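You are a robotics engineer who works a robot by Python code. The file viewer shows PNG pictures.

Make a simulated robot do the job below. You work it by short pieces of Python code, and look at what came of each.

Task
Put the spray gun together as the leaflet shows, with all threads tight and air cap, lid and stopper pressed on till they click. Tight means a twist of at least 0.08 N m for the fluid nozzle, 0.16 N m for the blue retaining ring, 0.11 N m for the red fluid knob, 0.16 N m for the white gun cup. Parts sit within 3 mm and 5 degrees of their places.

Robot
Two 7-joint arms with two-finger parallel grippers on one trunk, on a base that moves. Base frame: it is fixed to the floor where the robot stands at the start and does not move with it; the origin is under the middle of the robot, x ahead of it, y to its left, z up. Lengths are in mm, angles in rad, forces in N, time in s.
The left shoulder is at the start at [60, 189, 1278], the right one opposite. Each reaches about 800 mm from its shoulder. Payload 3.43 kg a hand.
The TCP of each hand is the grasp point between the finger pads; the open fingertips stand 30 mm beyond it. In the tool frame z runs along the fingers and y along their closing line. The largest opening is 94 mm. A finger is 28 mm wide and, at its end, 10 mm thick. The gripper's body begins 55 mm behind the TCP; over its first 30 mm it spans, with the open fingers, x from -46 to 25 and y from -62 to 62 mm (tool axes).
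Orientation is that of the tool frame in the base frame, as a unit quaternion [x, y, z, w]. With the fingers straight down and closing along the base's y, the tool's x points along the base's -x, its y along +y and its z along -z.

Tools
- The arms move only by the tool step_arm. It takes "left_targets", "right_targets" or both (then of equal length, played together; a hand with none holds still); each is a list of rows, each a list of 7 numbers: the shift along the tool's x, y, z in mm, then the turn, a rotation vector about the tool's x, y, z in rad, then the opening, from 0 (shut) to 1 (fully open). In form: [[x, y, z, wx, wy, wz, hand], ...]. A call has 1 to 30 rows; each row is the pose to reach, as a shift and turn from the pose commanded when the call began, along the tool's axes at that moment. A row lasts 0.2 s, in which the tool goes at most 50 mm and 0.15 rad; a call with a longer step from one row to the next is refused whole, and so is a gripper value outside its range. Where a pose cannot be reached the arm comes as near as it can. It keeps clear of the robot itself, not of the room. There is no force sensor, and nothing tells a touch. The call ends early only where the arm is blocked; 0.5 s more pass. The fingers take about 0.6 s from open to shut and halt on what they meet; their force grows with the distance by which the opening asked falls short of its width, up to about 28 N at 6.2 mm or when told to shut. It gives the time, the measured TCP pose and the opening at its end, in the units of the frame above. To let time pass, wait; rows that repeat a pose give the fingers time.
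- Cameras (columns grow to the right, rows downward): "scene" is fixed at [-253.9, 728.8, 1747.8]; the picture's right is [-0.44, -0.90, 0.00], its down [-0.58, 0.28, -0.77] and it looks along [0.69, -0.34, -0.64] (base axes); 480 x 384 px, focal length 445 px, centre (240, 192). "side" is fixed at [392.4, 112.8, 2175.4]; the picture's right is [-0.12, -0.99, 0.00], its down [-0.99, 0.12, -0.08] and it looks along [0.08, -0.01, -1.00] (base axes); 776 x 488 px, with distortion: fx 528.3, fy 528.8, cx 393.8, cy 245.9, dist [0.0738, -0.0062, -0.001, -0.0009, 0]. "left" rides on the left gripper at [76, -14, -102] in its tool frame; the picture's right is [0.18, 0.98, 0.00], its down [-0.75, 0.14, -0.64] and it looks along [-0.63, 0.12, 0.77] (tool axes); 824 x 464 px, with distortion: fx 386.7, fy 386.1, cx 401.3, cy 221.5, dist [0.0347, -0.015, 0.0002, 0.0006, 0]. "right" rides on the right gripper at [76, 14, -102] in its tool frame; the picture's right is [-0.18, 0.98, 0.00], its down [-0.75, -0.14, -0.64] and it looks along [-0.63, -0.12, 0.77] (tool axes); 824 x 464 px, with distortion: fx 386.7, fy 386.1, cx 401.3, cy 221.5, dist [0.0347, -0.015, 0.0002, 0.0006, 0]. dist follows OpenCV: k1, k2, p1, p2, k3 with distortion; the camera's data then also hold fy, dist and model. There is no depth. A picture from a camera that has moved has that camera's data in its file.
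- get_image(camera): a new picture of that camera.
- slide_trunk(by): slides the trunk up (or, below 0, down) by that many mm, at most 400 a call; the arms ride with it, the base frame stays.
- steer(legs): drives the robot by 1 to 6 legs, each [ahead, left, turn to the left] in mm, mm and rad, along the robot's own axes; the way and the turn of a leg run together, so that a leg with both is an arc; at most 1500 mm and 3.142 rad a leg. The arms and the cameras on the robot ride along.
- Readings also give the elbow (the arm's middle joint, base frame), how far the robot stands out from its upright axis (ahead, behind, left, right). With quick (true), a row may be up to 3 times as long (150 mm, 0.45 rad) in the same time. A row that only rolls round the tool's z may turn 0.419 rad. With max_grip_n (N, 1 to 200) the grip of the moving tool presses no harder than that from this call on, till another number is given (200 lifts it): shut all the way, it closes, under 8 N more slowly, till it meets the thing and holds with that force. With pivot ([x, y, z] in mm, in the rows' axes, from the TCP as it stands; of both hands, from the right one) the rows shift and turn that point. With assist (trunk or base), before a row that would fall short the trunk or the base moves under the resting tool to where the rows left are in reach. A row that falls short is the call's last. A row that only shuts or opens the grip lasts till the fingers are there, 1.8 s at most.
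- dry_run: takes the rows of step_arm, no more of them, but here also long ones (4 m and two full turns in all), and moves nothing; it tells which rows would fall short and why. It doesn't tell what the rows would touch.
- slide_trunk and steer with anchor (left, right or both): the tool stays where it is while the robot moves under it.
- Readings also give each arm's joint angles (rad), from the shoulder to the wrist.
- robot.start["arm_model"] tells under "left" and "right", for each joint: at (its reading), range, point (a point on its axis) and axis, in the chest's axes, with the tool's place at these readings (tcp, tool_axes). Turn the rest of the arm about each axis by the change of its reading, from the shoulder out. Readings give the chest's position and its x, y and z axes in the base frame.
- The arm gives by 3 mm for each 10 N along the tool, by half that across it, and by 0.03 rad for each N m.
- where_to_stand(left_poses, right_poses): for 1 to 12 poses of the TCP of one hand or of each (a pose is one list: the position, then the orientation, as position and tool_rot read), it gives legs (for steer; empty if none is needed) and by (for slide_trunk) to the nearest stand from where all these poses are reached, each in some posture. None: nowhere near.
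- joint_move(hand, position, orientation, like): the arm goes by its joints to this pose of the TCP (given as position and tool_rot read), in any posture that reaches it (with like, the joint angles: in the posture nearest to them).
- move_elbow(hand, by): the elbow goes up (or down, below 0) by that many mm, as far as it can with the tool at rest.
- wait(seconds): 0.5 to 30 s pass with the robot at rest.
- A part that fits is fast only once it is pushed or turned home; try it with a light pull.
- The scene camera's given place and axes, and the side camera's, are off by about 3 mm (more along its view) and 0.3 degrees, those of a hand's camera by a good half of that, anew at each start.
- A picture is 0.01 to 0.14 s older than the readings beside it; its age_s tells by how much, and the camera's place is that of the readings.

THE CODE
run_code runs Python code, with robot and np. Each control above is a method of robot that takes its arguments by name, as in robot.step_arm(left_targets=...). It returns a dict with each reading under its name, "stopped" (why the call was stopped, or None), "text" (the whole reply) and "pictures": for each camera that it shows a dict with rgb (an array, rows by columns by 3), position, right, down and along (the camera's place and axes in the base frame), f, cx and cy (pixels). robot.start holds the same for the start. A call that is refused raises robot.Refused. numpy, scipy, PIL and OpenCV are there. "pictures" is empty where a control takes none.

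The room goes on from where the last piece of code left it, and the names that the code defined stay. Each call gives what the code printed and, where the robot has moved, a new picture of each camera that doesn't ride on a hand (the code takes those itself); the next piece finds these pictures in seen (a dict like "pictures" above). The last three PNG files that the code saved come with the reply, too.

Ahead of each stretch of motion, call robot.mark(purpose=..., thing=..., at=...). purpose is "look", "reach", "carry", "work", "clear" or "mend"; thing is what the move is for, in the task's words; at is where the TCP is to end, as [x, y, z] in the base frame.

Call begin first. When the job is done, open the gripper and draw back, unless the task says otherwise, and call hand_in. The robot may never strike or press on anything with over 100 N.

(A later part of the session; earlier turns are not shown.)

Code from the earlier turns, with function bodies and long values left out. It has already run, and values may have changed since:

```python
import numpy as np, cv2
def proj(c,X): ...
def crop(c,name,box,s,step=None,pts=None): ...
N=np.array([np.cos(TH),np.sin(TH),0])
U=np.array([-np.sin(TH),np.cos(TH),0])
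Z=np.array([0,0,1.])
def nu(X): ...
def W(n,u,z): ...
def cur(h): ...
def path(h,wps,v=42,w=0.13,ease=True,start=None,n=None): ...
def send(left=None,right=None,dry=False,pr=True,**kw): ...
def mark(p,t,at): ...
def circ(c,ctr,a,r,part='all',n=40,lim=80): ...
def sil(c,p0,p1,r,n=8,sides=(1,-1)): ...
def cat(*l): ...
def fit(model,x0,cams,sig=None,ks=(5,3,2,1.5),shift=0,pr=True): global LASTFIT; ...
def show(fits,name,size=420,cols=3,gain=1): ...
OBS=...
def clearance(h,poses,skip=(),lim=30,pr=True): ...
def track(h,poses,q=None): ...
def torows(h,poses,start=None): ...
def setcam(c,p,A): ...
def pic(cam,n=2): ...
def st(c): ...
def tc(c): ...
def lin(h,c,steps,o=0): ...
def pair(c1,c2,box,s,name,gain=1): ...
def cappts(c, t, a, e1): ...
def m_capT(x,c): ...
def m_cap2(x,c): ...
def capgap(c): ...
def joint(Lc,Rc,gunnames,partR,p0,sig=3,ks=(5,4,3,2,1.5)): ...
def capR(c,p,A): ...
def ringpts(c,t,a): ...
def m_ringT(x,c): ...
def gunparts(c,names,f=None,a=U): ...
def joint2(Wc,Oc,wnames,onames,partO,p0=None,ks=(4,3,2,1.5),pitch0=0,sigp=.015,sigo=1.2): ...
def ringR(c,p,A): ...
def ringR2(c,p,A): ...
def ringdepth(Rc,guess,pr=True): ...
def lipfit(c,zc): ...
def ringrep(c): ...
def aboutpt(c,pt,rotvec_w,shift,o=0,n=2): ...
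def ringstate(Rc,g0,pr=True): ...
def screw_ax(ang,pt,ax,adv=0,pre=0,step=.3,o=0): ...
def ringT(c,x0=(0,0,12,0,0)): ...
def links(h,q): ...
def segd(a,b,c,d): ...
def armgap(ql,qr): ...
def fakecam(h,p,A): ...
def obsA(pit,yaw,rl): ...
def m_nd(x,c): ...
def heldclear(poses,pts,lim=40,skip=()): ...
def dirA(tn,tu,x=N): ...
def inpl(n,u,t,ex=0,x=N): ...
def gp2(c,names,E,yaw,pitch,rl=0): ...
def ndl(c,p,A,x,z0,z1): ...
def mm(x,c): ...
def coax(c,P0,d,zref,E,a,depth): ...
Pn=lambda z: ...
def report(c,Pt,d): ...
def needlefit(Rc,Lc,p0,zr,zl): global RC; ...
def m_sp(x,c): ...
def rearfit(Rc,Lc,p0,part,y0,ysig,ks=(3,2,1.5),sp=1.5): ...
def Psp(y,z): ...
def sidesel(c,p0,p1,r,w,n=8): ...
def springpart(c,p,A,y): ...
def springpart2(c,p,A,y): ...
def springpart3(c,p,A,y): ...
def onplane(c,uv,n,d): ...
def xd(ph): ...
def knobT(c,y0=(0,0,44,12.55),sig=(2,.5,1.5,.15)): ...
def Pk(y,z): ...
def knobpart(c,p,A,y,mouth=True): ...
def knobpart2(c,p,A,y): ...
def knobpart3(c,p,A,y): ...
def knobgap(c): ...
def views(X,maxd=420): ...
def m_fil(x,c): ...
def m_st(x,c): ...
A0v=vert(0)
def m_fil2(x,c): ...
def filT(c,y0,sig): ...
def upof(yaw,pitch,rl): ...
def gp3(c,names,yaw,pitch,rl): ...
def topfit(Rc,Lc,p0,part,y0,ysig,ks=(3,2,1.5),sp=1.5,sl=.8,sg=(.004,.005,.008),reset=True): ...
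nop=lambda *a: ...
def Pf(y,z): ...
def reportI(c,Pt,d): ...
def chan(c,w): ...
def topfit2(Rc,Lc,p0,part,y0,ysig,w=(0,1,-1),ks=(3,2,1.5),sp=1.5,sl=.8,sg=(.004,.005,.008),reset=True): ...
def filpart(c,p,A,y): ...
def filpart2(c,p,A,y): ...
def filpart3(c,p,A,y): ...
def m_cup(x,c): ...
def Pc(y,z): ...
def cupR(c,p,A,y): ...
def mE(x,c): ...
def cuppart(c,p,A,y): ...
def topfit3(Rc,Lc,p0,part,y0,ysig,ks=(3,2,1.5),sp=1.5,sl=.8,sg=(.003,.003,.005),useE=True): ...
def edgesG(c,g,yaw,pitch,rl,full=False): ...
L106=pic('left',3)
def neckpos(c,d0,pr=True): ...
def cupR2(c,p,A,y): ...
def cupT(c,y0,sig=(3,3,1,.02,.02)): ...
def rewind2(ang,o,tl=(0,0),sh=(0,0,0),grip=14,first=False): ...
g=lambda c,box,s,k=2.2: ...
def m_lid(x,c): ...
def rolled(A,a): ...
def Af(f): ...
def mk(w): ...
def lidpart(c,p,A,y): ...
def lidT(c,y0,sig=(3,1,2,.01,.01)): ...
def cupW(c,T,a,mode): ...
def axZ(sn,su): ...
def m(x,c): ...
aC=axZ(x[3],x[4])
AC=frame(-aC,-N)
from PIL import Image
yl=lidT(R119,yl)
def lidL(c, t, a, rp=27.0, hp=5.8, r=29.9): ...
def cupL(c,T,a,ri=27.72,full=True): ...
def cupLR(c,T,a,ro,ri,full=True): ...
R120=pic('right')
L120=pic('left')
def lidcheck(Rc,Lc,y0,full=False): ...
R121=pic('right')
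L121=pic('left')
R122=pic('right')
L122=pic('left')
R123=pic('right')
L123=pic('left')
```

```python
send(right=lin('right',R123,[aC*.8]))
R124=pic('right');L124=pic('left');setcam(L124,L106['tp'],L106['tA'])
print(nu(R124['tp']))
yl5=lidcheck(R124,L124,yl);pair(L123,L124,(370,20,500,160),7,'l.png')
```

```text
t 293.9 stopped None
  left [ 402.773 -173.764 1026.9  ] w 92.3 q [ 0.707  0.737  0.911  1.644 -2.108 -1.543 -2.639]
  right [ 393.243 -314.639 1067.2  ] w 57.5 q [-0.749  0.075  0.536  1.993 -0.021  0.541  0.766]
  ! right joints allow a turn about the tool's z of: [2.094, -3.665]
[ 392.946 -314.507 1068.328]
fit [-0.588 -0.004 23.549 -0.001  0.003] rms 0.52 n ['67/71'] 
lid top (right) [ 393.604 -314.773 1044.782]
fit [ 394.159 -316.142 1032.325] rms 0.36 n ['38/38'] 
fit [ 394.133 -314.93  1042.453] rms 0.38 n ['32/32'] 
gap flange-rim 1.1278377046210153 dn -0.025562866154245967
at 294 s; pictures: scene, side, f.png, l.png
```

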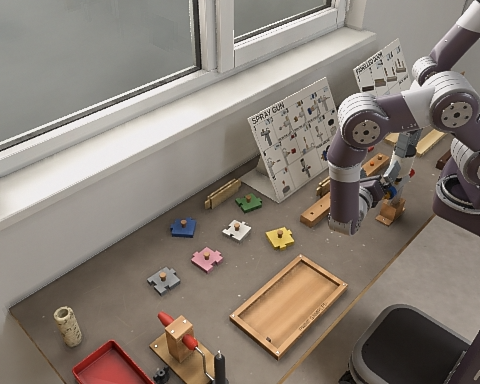

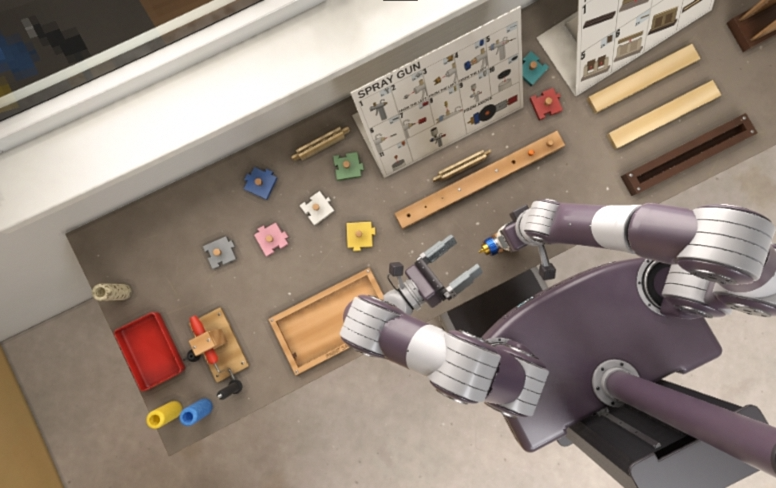

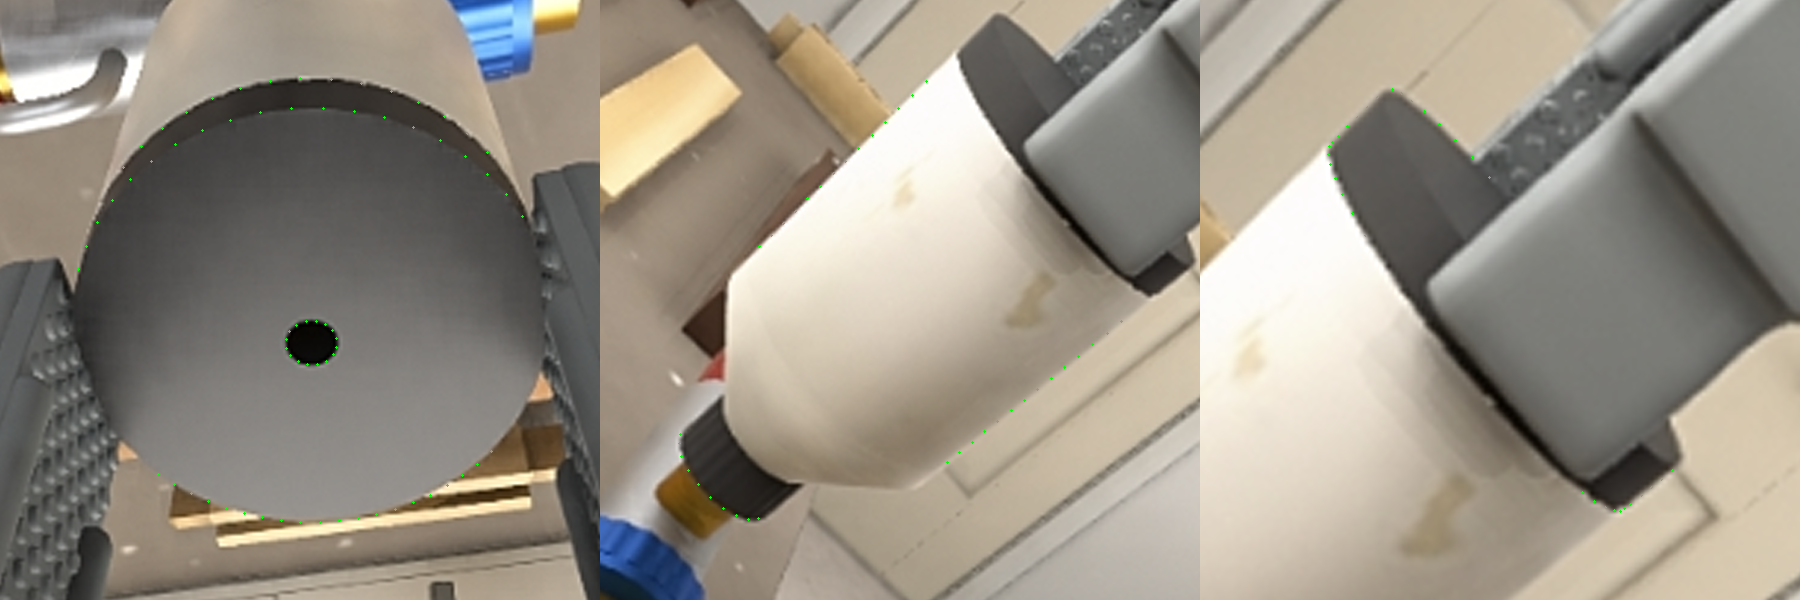

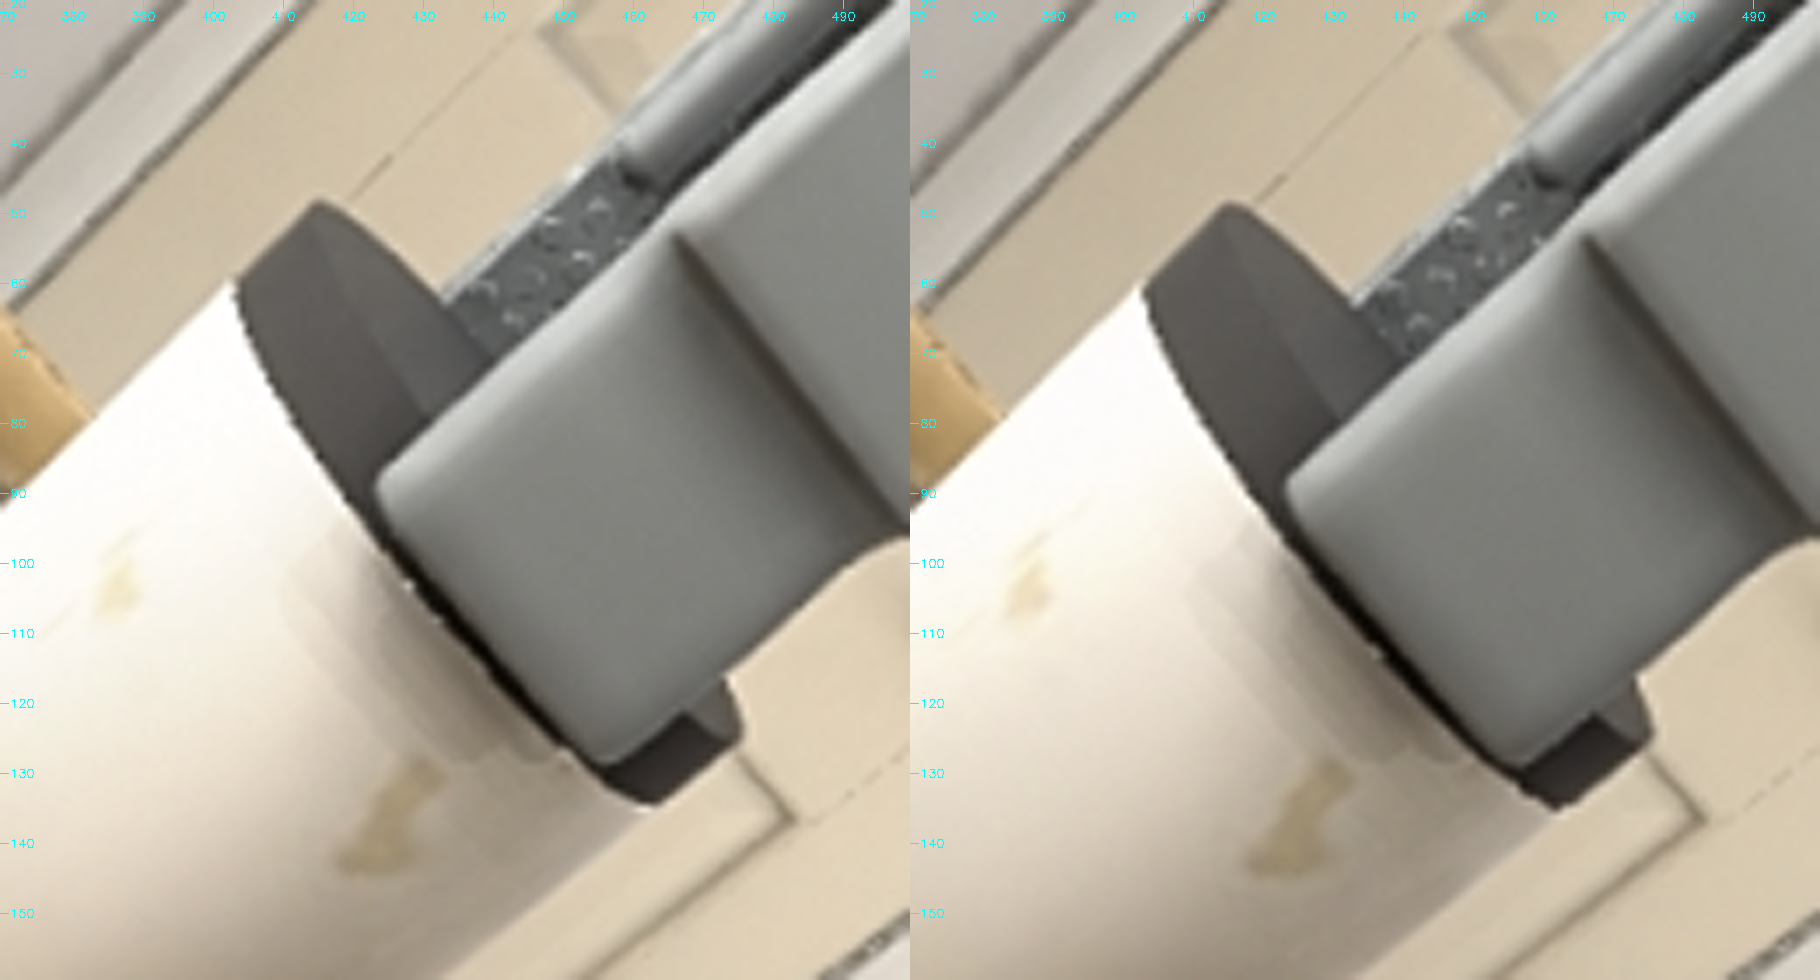

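```python
mark('clear','lid',R124['tp'])
send(right=[[0,0,0,0,0,0,.76]])
R125=pic('right');L125=pic('left');setcam(L125,L106['tp'],L106['tA'])
print(nu(R125['tp']))
yl6=lidcheck(R125,L125,yl);pair(L124,L125,(370,20,500,160),7,'l.png')
```

```text
t 295.3 stopped None
  left [ 402.644 -173.824 1026.7  ] w 92.3 q [ 0.707  0.738  0.911  1.642 -2.108 -1.543 -2.639]
  right [ 391.934 -315.01  1068.8  ] w 71.4 q [-0.745  0.075  0.534  1.993 -0.019  0.545  0.761]
  ! right joints allow a turn about the tool's z of: [2.094, -3.665]
[ 392.864 -315.383 1068.397]
fit [-0.237  1.174 24.434  0.001  0.001] rms 0.31 n ['63/71'] 
lid top (right) [ 393.13  -314.516 1043.95 ]
fit [ 394.088 -316.132 1032.425] rms 0.38 n ['38/38'] 
fit [ 394.009 -314.683 1042.659] rms 0.4 n ['32/32'] 
gap flange-rim 1.234668383161761 dn -0.07942906550107409
at 295 s; pictures: scene, side, f.png, l.png
```

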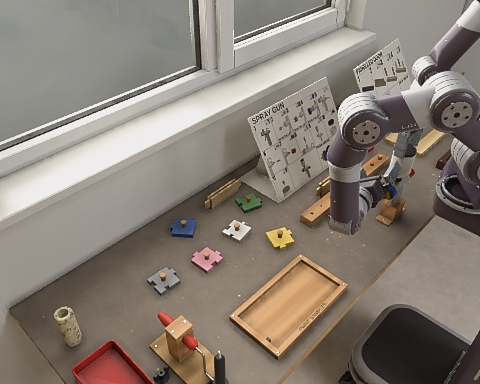

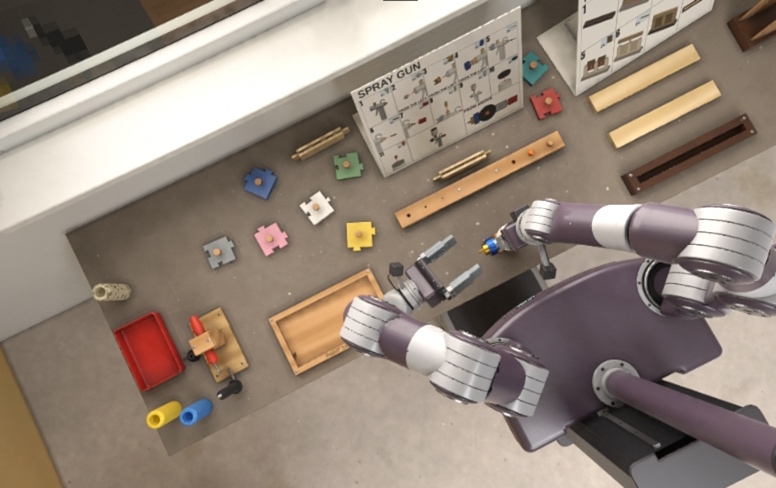

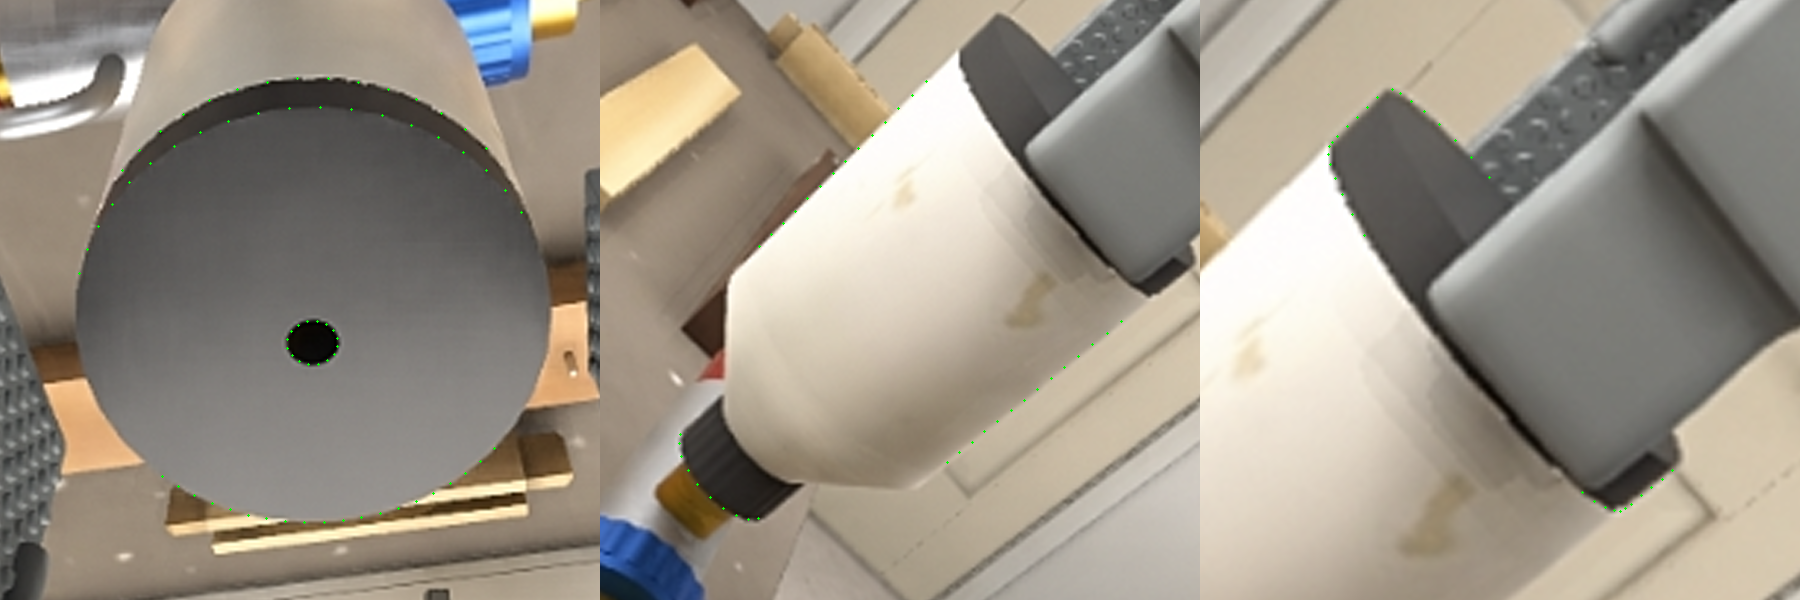

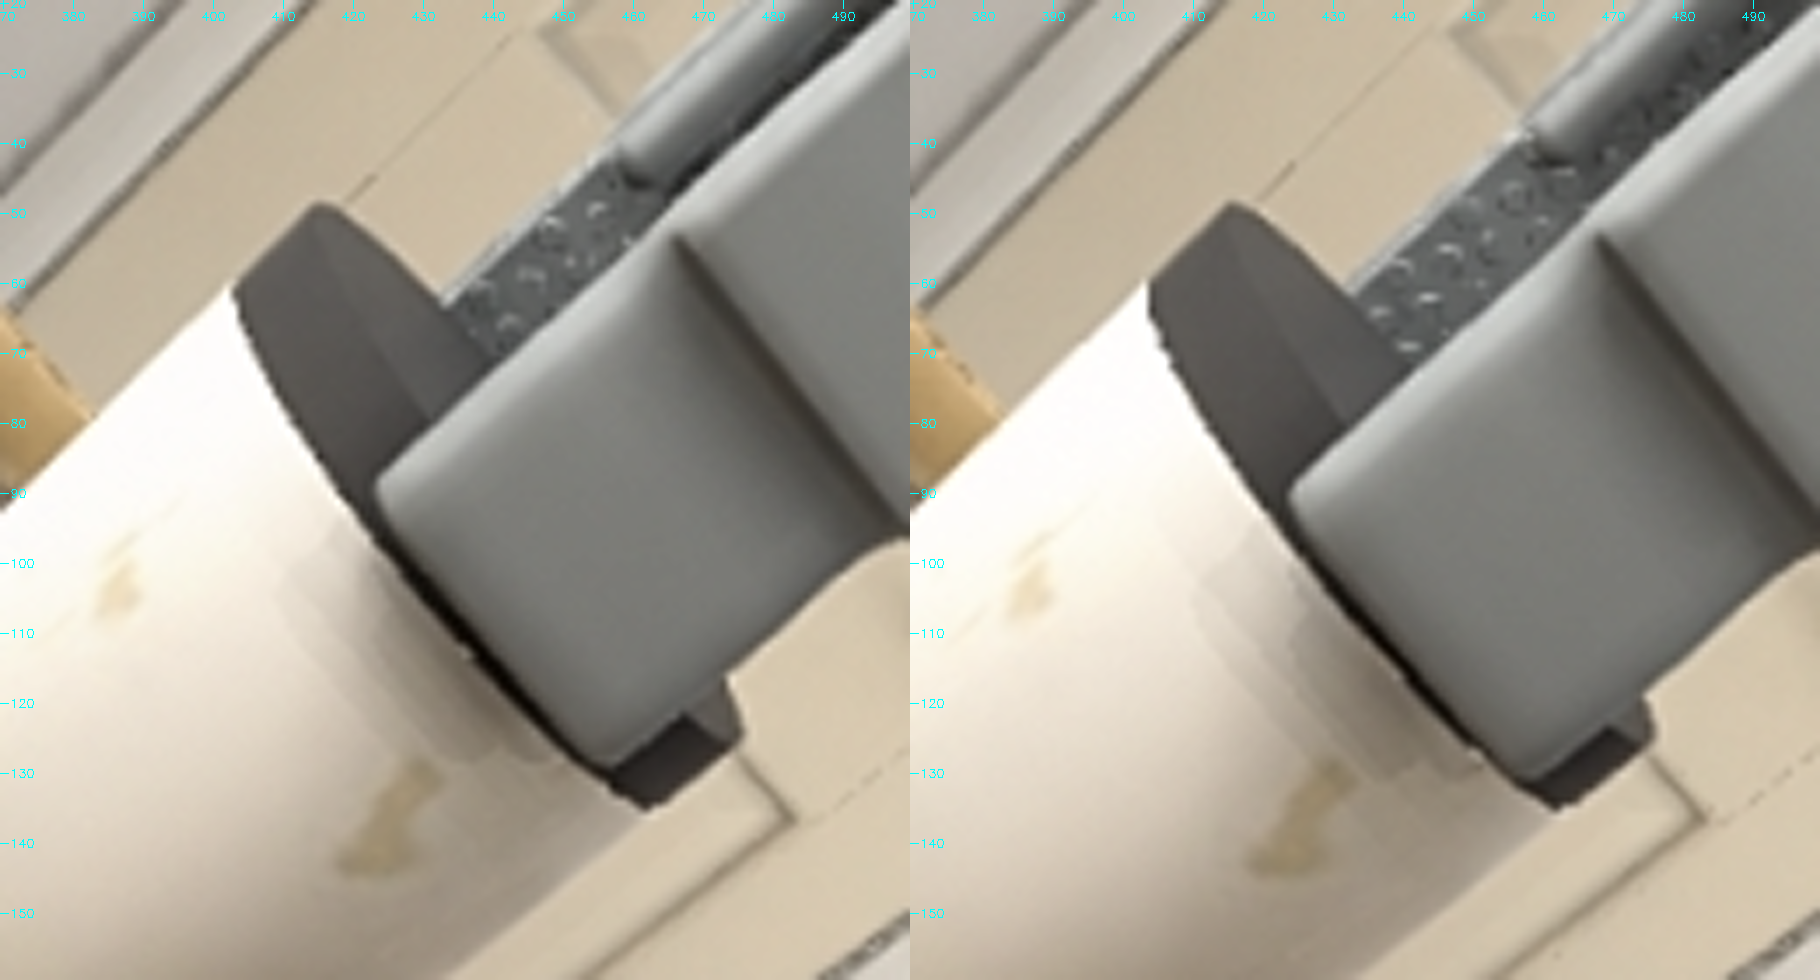

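```python
print(OBS); print('A0v',[nu(A0v[:,i])-nu(np.zeros(3)) for i in range(3)]); print('AC',[nu(AC[:,i])-nu(np.zeros(3)) for i in range(3)])
print(nu(cur('right')[0]))
sd=seen['side']; print(proj(sd,W(563,-508,811)))
crop(sd,'s.png',(490,110,590,190),10,pts=proj(sd,[W(563,-508,811)]))
crop(L125,'l.png',(140,40,250,120),9,pts=proj(L125,[W(563,-508,811),W(563,-508,799.5)]))
```

```text
{'sleeve': ('c', 721, 599, 22, 882), 'rstand': ('b', (430, 600), (400, 470), 875), 'frame': ('c', 378, 444, 25, 915), 'yel': ('c', 393, 608, 24, 885), 'blu': ('c', 362, 539, 24, 885), 'redtray': ('b', (460, 640), (530, 650), 805), 'puz': ('c', 700, 334, 55, 805), 'wall': ('b', (922, 2000), (-2000, 2000), 3000), 'table': ('b', (290, 925), (-1270, 665), 770), 'rack': ('b', (541, 586), (-600, -118), 800), 'gun': ('b', (375, 410), (-398, -281), 924), 'inlet': ('c', 393, -315.7, 9, 944), 'hook': ('b', (389, 396), (-389, -353), 950), 'stand': ('b', (368, 417), (-378, -318), 830), 'wood': ('b', (620, 660), (-415, -255), 830), 'leaflet': ('b', (700, 900), (-565, -135), 1020), 'rail': ('b', (335, 400), (-1050, -690), 805), 'tray': ('b', (320, 490), (0, 298), 795), 'stopper': ('c', 561, -508, 7, 814), 'capon': ('b', (371, 415), (-291, -247), 929), 'tail': ('b', (380, 407), (-418, -386), 921), 'peg': ('c', 563.1, -248.6, 3, 822), 'cupon': ('c', 393, -314, 31, 1034)}
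A0v [array([-1., -0.,  0.]), array([0., 1., 0.]), array([ 0.,  0., -1.])]
AC [array([-1.   , -0.   , -0.001]), array([-0.   ,  1.   , -0.006]), array([ 0.001, -0.006, -1.   ])]
[ 391.934 -315.01  1068.8  ]
[[530.039 152.101]]
at 295 s; pictures: s.png, l.png
```

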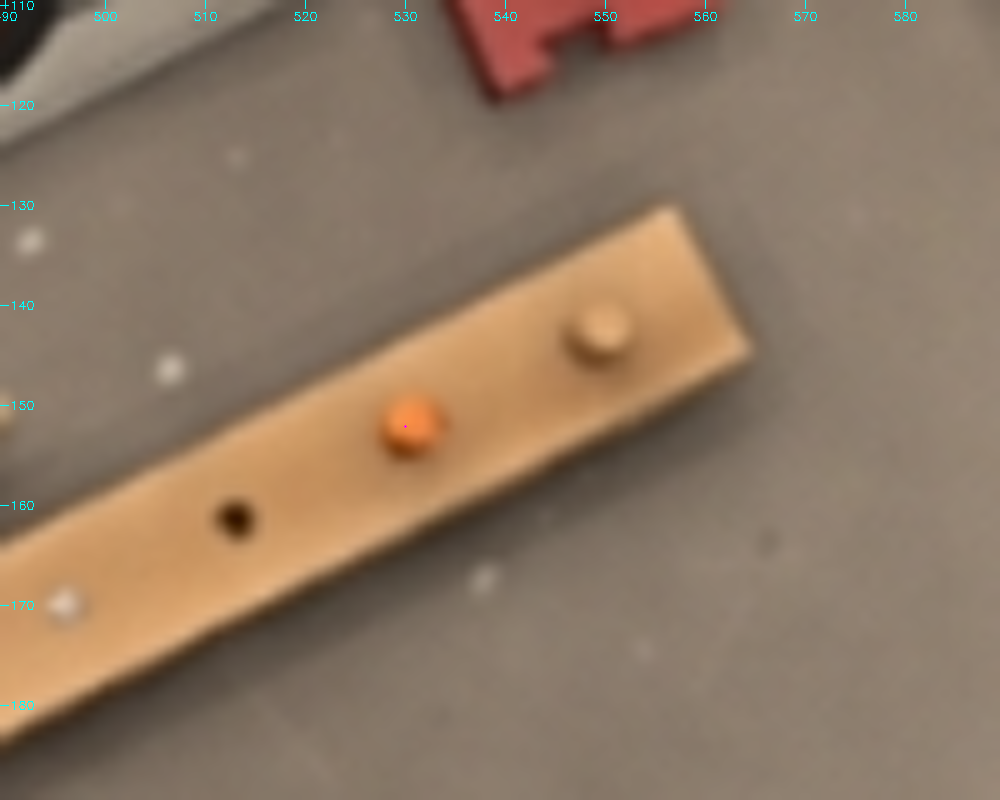

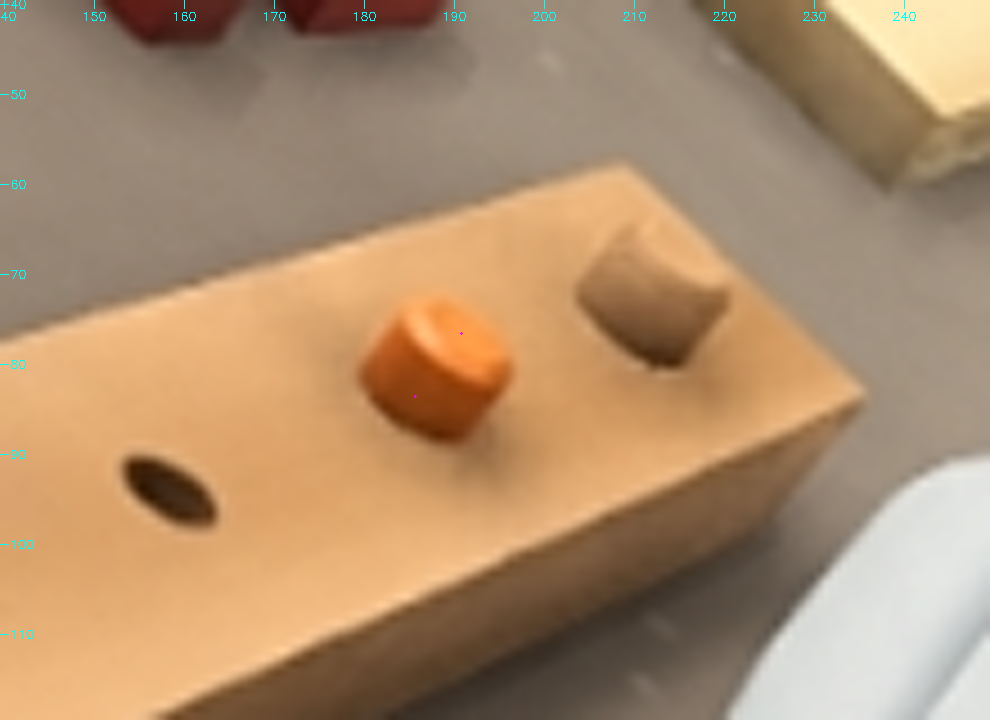

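```python
OBS['cupon']=('c',393.5,-314.7,31,1044);OBS['peg2']=('c',563,-565,8,816)
p0,A0=cur('right')
PS=W(563,-508,811+30+22)
wps=[(p0+Z*24,None,.76,22),(W(450,-385,1085),A0v,.6),(W(545,-490,940),A0v,.34),(PS+Z*25,A0v,.34),(PS,A0v,.34,25)]
po=path('right',wps);clearance('right',po);print(track('right',po)[[0,len(po)//2,-1]].round(2))
rows=torows('right',po);send(right=rows,dry=True);
```

```text
right 12 clear {('cupon', 'fingers'): (6.3, 0), ('stopper', 'fingers'): (21.0, 11), ('peg2', 'fingers'): (28.7, 11)}
[[-0.74  0.06  0.52  1.99 -0.02  0.58  0.75  0.  ]
 [-0.2   0.35  0.59  1.79  0.    0.41  0.19  0.  ]
 [-0.02  0.83  0.6   1.41  0.01  0.3   0.01  0.  ]]
12 rows: every row is in reach
at 295 s; pictures: scene, side
```

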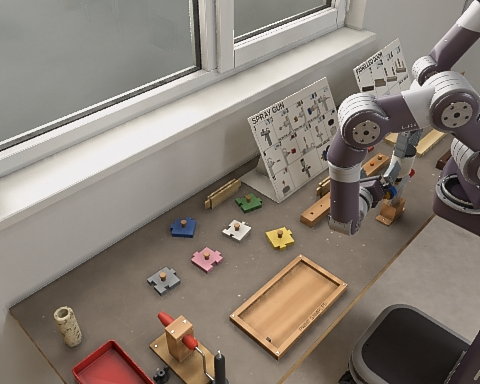

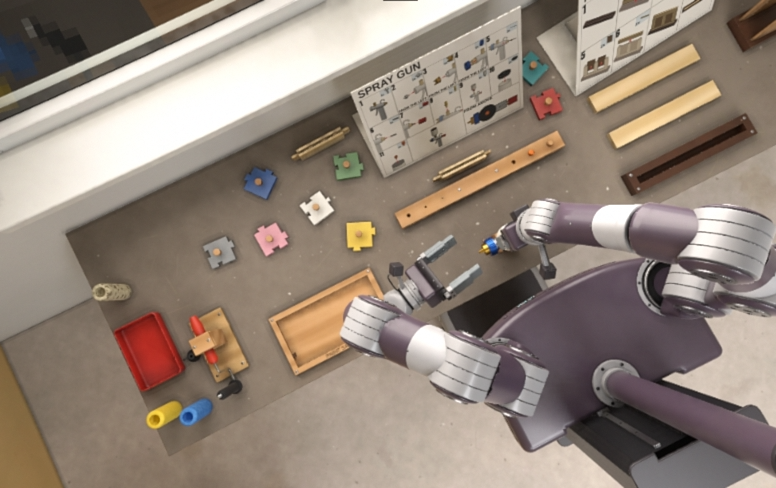

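```python
wps=[(p0+Z*27,None,.76,22),(W(450,-385,1092),A0v,.6),(W(545,-490,940),A0v,.34),(PS+Z*25,A0v,.34),(PS,A0v,.34,25)]
po=path('right',wps)
print([(nu(p).round(0).tolist(),clearance('right',[(p,A,o)],pr=False).get(('cupon','fingers'))) for p,A,o in po[:5]])
rows=torows('right',po)
mark('reach','stopper',PS)
send(right=rows)
R126=pic('right');L126=pic('left');setcam(L126,L106['tp'],L106['tA'])
print(nu(R126['tp']))
Image.fromarray(R126['rgb']).save('r.png')
xs=fit(m_st,[563,-508,11.5,7],[R126],sig=[5,5,3,2],ks=(8,5,3,2));show(LASTFIT,'f.png',700)
crop(L126,'l.png',(270,20,500,260),4)
```

```text
[([392.0, -315.0, 1080.0], (6.5, 0)), ([401.0, -327.0, 1092.0], (18.1, 0)), ([424.0, -354.0, 1094.0], (19.4, 0)), ([449.0, -383.0, 1086.0], (23.5, 0)), ([469.0, -406.0, 1062.0], None)]
t 298.8 stopped None
  left [ 402.659 -174.362 1026.7  ] w 92.3 q [ 0.709  0.737  0.913  1.644 -2.11  -1.543 -2.641]
  right [ 563.414 -508.95   863.6  ] w 32.2 q [-0.023  0.815  0.609  1.417  0.009  0.298  0.016]
  ! right joints allow a turn about the tool's z of: [2.967, -2.967]
[ 563.177 -508.607  863.346]
fit [ 562.319 -508.743   12.102    7.044] rms 0.29 n ['56/56']
at 299 s; pictures: scene, side, r.png, f.png, l.png
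```

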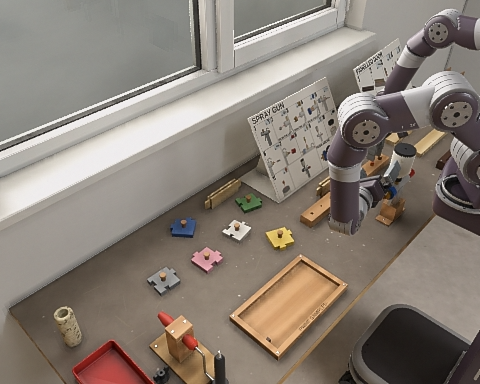

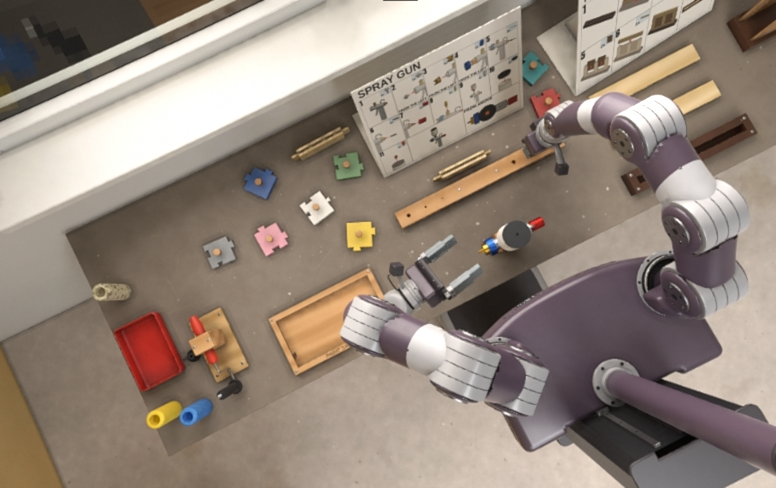

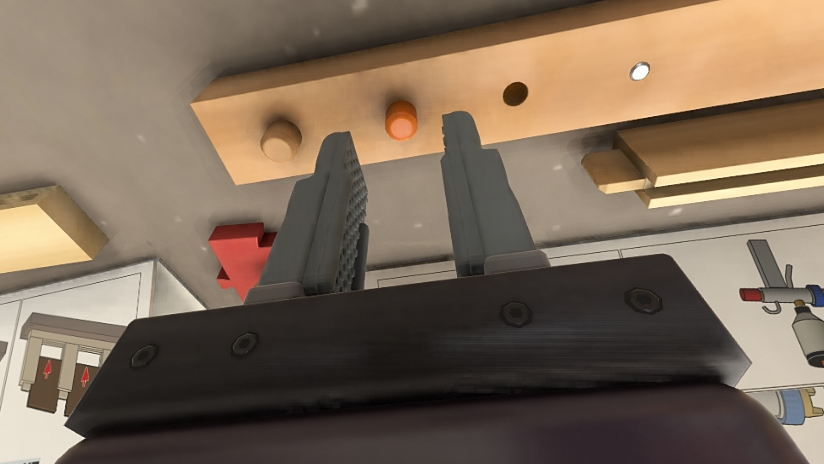

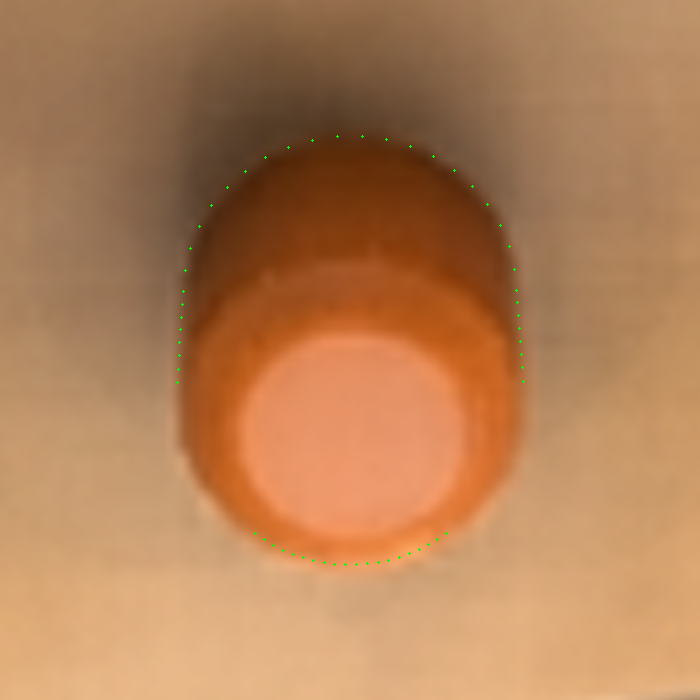

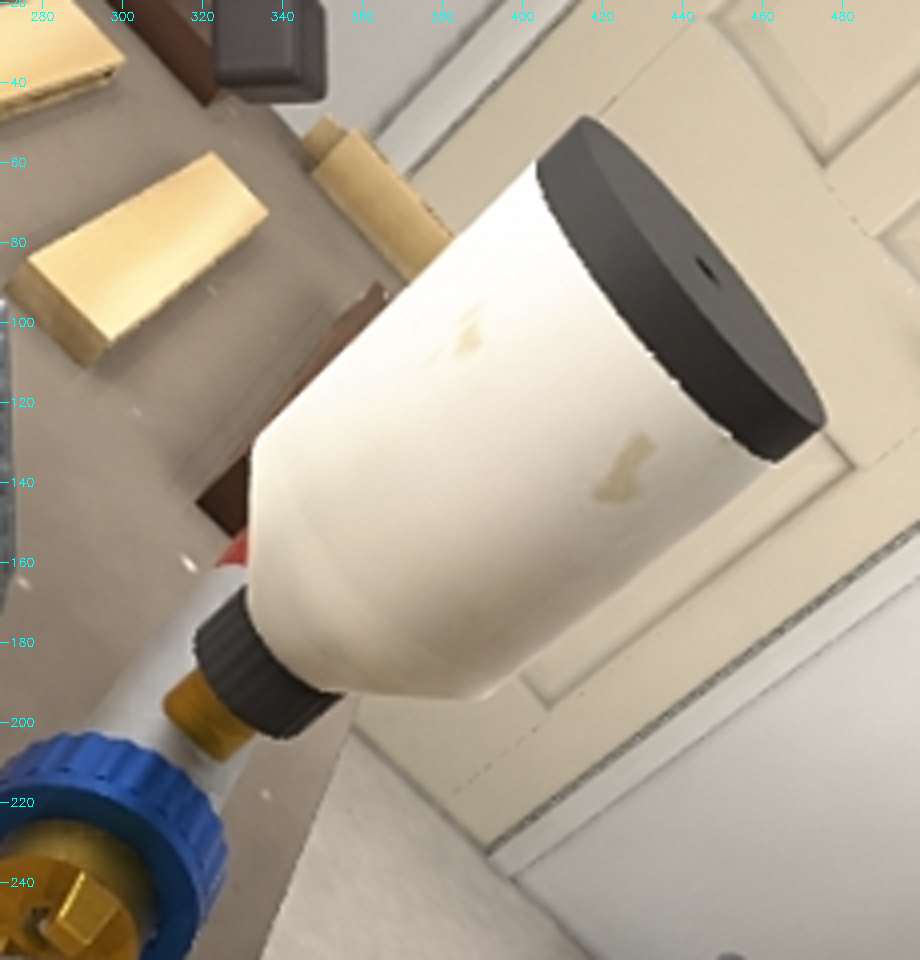

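```python
def stop_pts(c,b,a,r,h1,h2,r2):
    return [circ(c,b,a,r,'near'),sil(c,b,b+a*h1,r),circ(c,b+a*h2,a,r2,'all',n=24)]
xs2=fit(lambda x,c:cat(*stop_pts(c,W(x[0],x[1],799.5),Z,x[2],9.5,x[3],x[4])),[562.3,-508.7,7.04,12.6,4.4],[chan(R126,[0,.5,1.0])],sig=[3,3,1,2,1],ks=(3,2,1.5));show([(R126,LASTFIT[0][1])],'f.png',700)
print(nu(R126['tp']),[ (nu(R126['tA'][:,i])-nu(np.zeros(3))).round(4) for i in range(3)])
```

```text
fit [ 562.301 -508.701    7.013   12.758    4.473] rms 0.21 n ['60/60'] 
[ 563.177 -508.607  863.346] [array([-1., -0., -0.]), array([-0.   ,  1.   ,  0.002]), array([ 0.   ,  0.002, -1.   ])]
at 299 s; pictures: f.png
```

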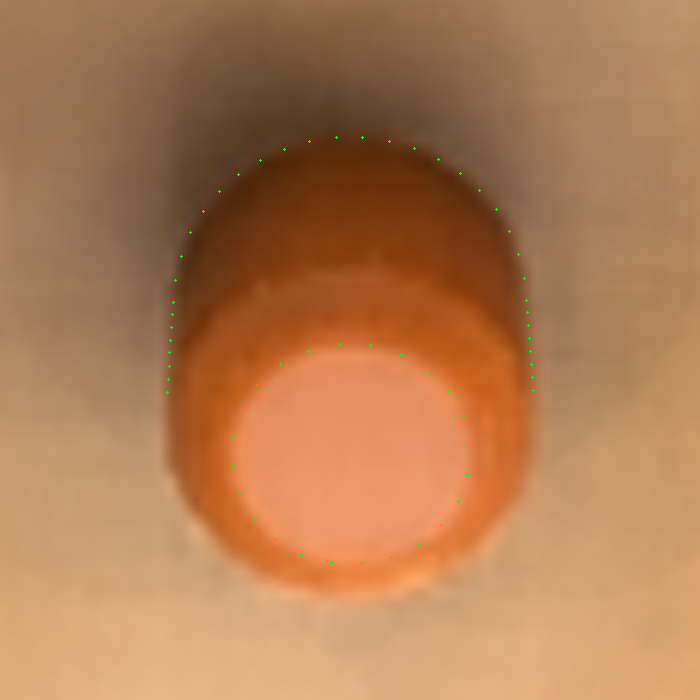

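```python
tg=W(562.3,-508.7,831.9);d=tg-R126['tp']
mark('reach','stopper',tg)
send(right=lin('right',R126,[d*.4,d*.8,d],o=.3))
R127=pic('right');print(nu(R127['tp']))
xs3=fit(lambda x,c:cat(*stop_pts(c,W(x[0],x[1],x[2]),Z,7.01,9.5,12.76,4.47)),[562.3,-508.7,799.5],[chan(R127,[0,.5,1.0])],sig=[3,3,3],ks=(5,3,2,1.5));show([(R127,LASTFIT[0][1])],'f.png',700)
p,A=st(R127);print('base of head in tool',A.T@(W(*xs3)-p))
Image.fromarray(R127['rgb']).save('r.png')
```

```text
t 299.8 stopped None
  left [ 402.659 -174.362 1026.7  ] w 92.3 q [ 0.71   0.737  0.913  1.644 -2.11  -1.541 -2.641]
  right [ 564.106 -509.098  832.7  ] w 28.2 q [-0.017  0.911  0.614  1.353  0.028  0.262 -0.007]
  ! right joints allow a turn about the tool's z of: [2.967, -2.967]
[ 563.323 -508.677  832.087]
fit [ 564.132 -508.281  798.56 ] rms 0.44 n ['58/60'] 
base of head in tool [-0.738  0.194 33.53 ]
at 300 s; pictures: scene, side, f.png, r.png
```

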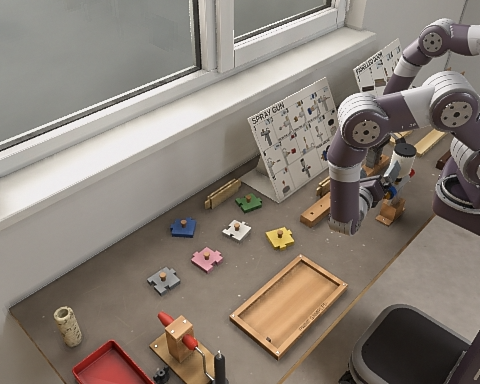

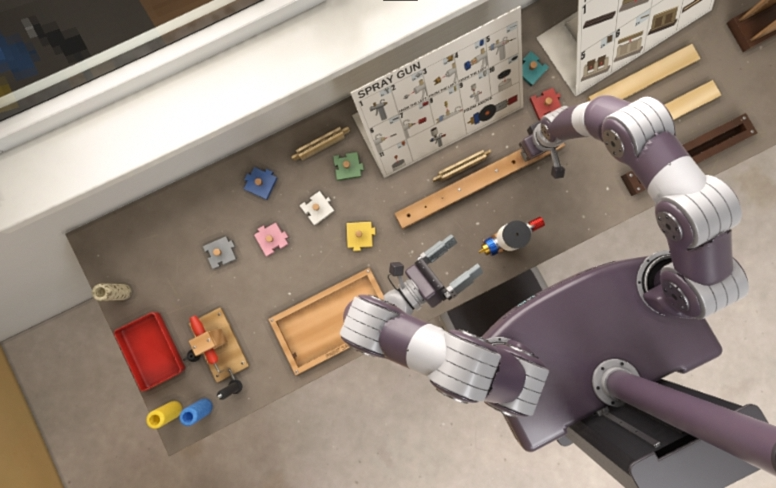

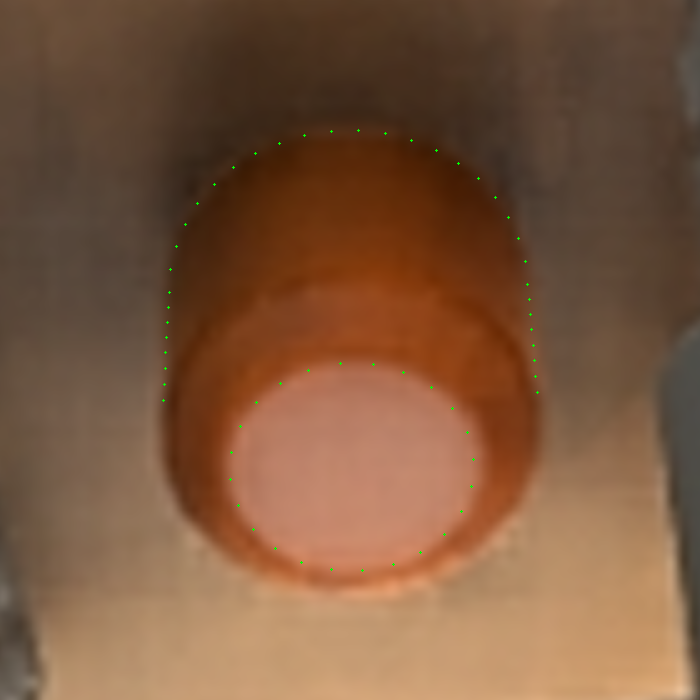

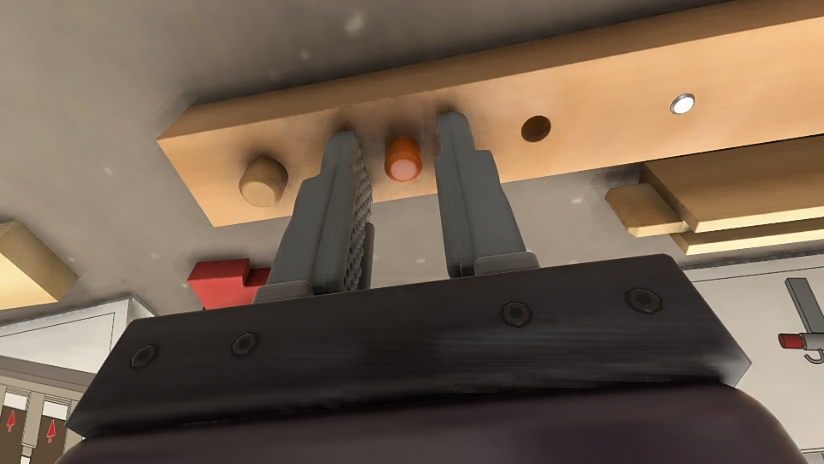

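```python
send(right=[[0,0,0,0,0,0,0]],max_grip_n=26)
R128=pic('right');print(nu(R128['tp']))
def stT(c,y0,sig=(3,1,2,.03,.03),top=True):
    def m(y,c):
        p,A=st(c);a=-A@np.array([y[3],y[4],1.]);a/=np.linalg.norm(a);b=p+A@np.array(y[:3])
        return cat(circ(c,b,a,7.01,(-55,55)),circ(c,b+a*12.76,a,4.47,'all',n=24))
    y=fit(m,y0,[chan(c,[1,0,0])],sig=sig,ks=(4,3,2,1.5));show([(c,LASTFIT[0][1])],'f.png',700,gain=1.5);return y
ys=stT(R128,[-.2,0,32.8,0,0],sig=(2,1,1,.005,.005))
p0,A0=cur('right')
PH=W(393.3,-314.5,1044+32.8+24)
wps=[(p0+Z*26,None,0,18),(W(548,-492,945),A0v,0),(W(462,-395,1098),AC,0),(PH+Z*8+N*8-U*9,AC,0),(PH,AC,0,20)]
po=path('right',wps);clearance('right',po,skip=('stopper',));print([nu(p).round(0).tolist() for p,A,o in po])
rows=torows('right',po);send(right=rows,dry=True);
```

```text
t 300.3 stopped None
  left [ 402.694 -174.268 1026.7  ] w 92.3 q [ 0.709  0.737  0.913  1.644 -2.11  -1.543 -2.641]
  right [ 562.145 -508.057  832.6  ] w 12.5 q [-0.019  0.909  0.614  1.354  0.026  0.262 -0.003]
  ! right joints allow a turn about the tool's z of: [2.967, -2.967]
[ 562.496 -507.598  830.968]
fit [-0.031 -0.042 32.103  0.003 -0.   ] rms 0.42 n ['34/44'] 
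right 13 clear {('rack', 'fingers'): (11.0, 0), ('cupon', 'fingers'): (26.7, 12)}
[[562.0, -508.0, 841.0], [561.0, -507.0, 862.0], [556.0, -501.0, 896.0], [549.0, -493.0, 933.0], [536.0, -478.0, 967.0], [519.0, -459.0, 997.0], [502.0, -440.0, 1027.0], [485.0, -421.0, 1057.0], [467.0, -401.0, 1085.0], [445.0, -375.0, 1101.0], [420.0, -345.0, 1105.0], [400.0, -322.0, 1105.0], [393.0, -314.0, 1101.0]]
13 rows: every row is in reach
at 300 s; pictures: scene, side, f.png
```

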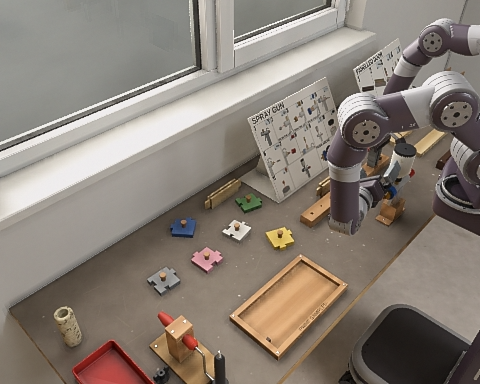

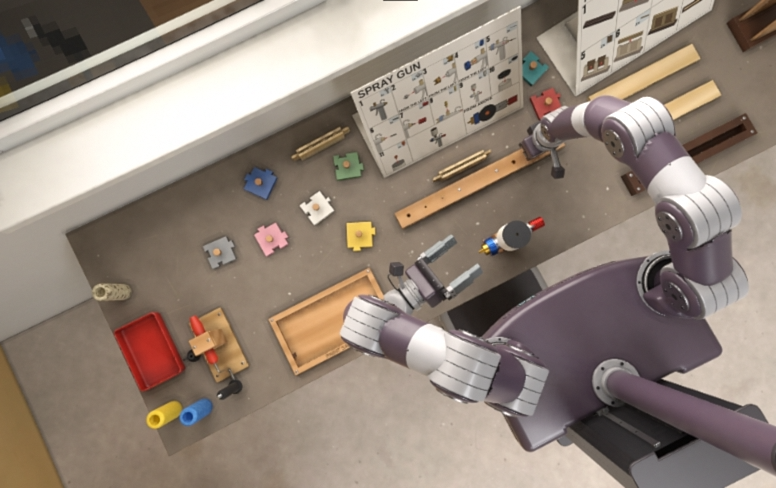

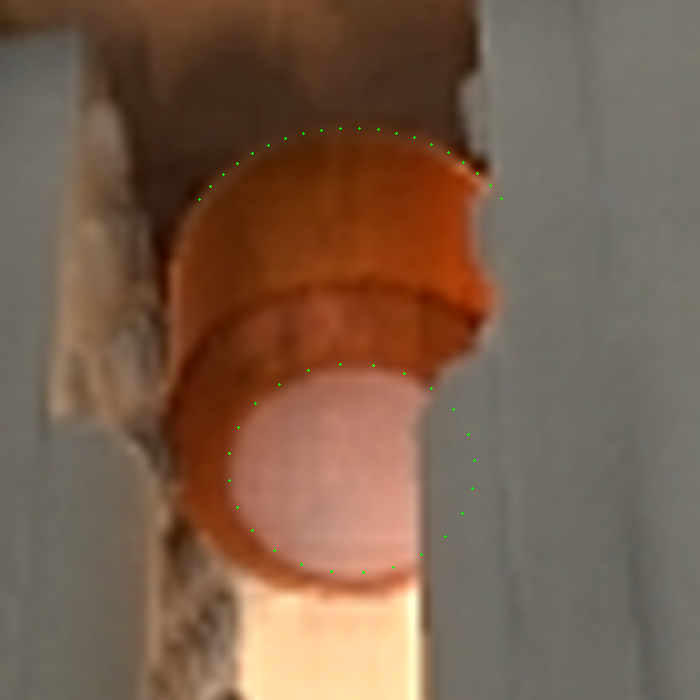

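```python
wps=[(p0+Z*36,None,0,20),(W(548,-492,950),A0v,0),(W(462,-395,1098),AC,0),(PH+Z*8+N*8-U*9,AC,0),(PH,AC,0,20)]
po=path('right',wps);rows=torows('right',po);print([nu(p).round(0).tolist() for p,A,o in po[:4]])
mark('carry','stopper',PH)
send(right=rows)
R129=pic('right');L129=pic('left');setcam(L129,L106['tp'],L106['tA'])
print(nu(R129['tp']))
crop(R129,'r.png',(320,20,490,220),5);crop(L129,'l.png',(400,10,520,140),7)
```

```text
[[562.0, -508.0, 842.0], [562.0, -507.0, 863.0], [558.0, -503.0, 893.0], [551.0, -495.0, 931.0]]
t 303.3 stopped None
  left [ 402.644 -173.824 1026.6  ] w 92.3 q [ 0.707  0.738  0.911  1.642 -2.108 -1.543 -2.639]
  right [ 394.275 -312.994 1099.5  ] w 12.5 q [-0.747  0.016  0.497  1.983 -0.014  0.649  0.761]
  ! right joints allow a turn about the tool's z of: [2.094, -3.665]
[ 393.19  -313.932 1098.632]
at 303 s; pictures: scene, side, r.png, l.png
```

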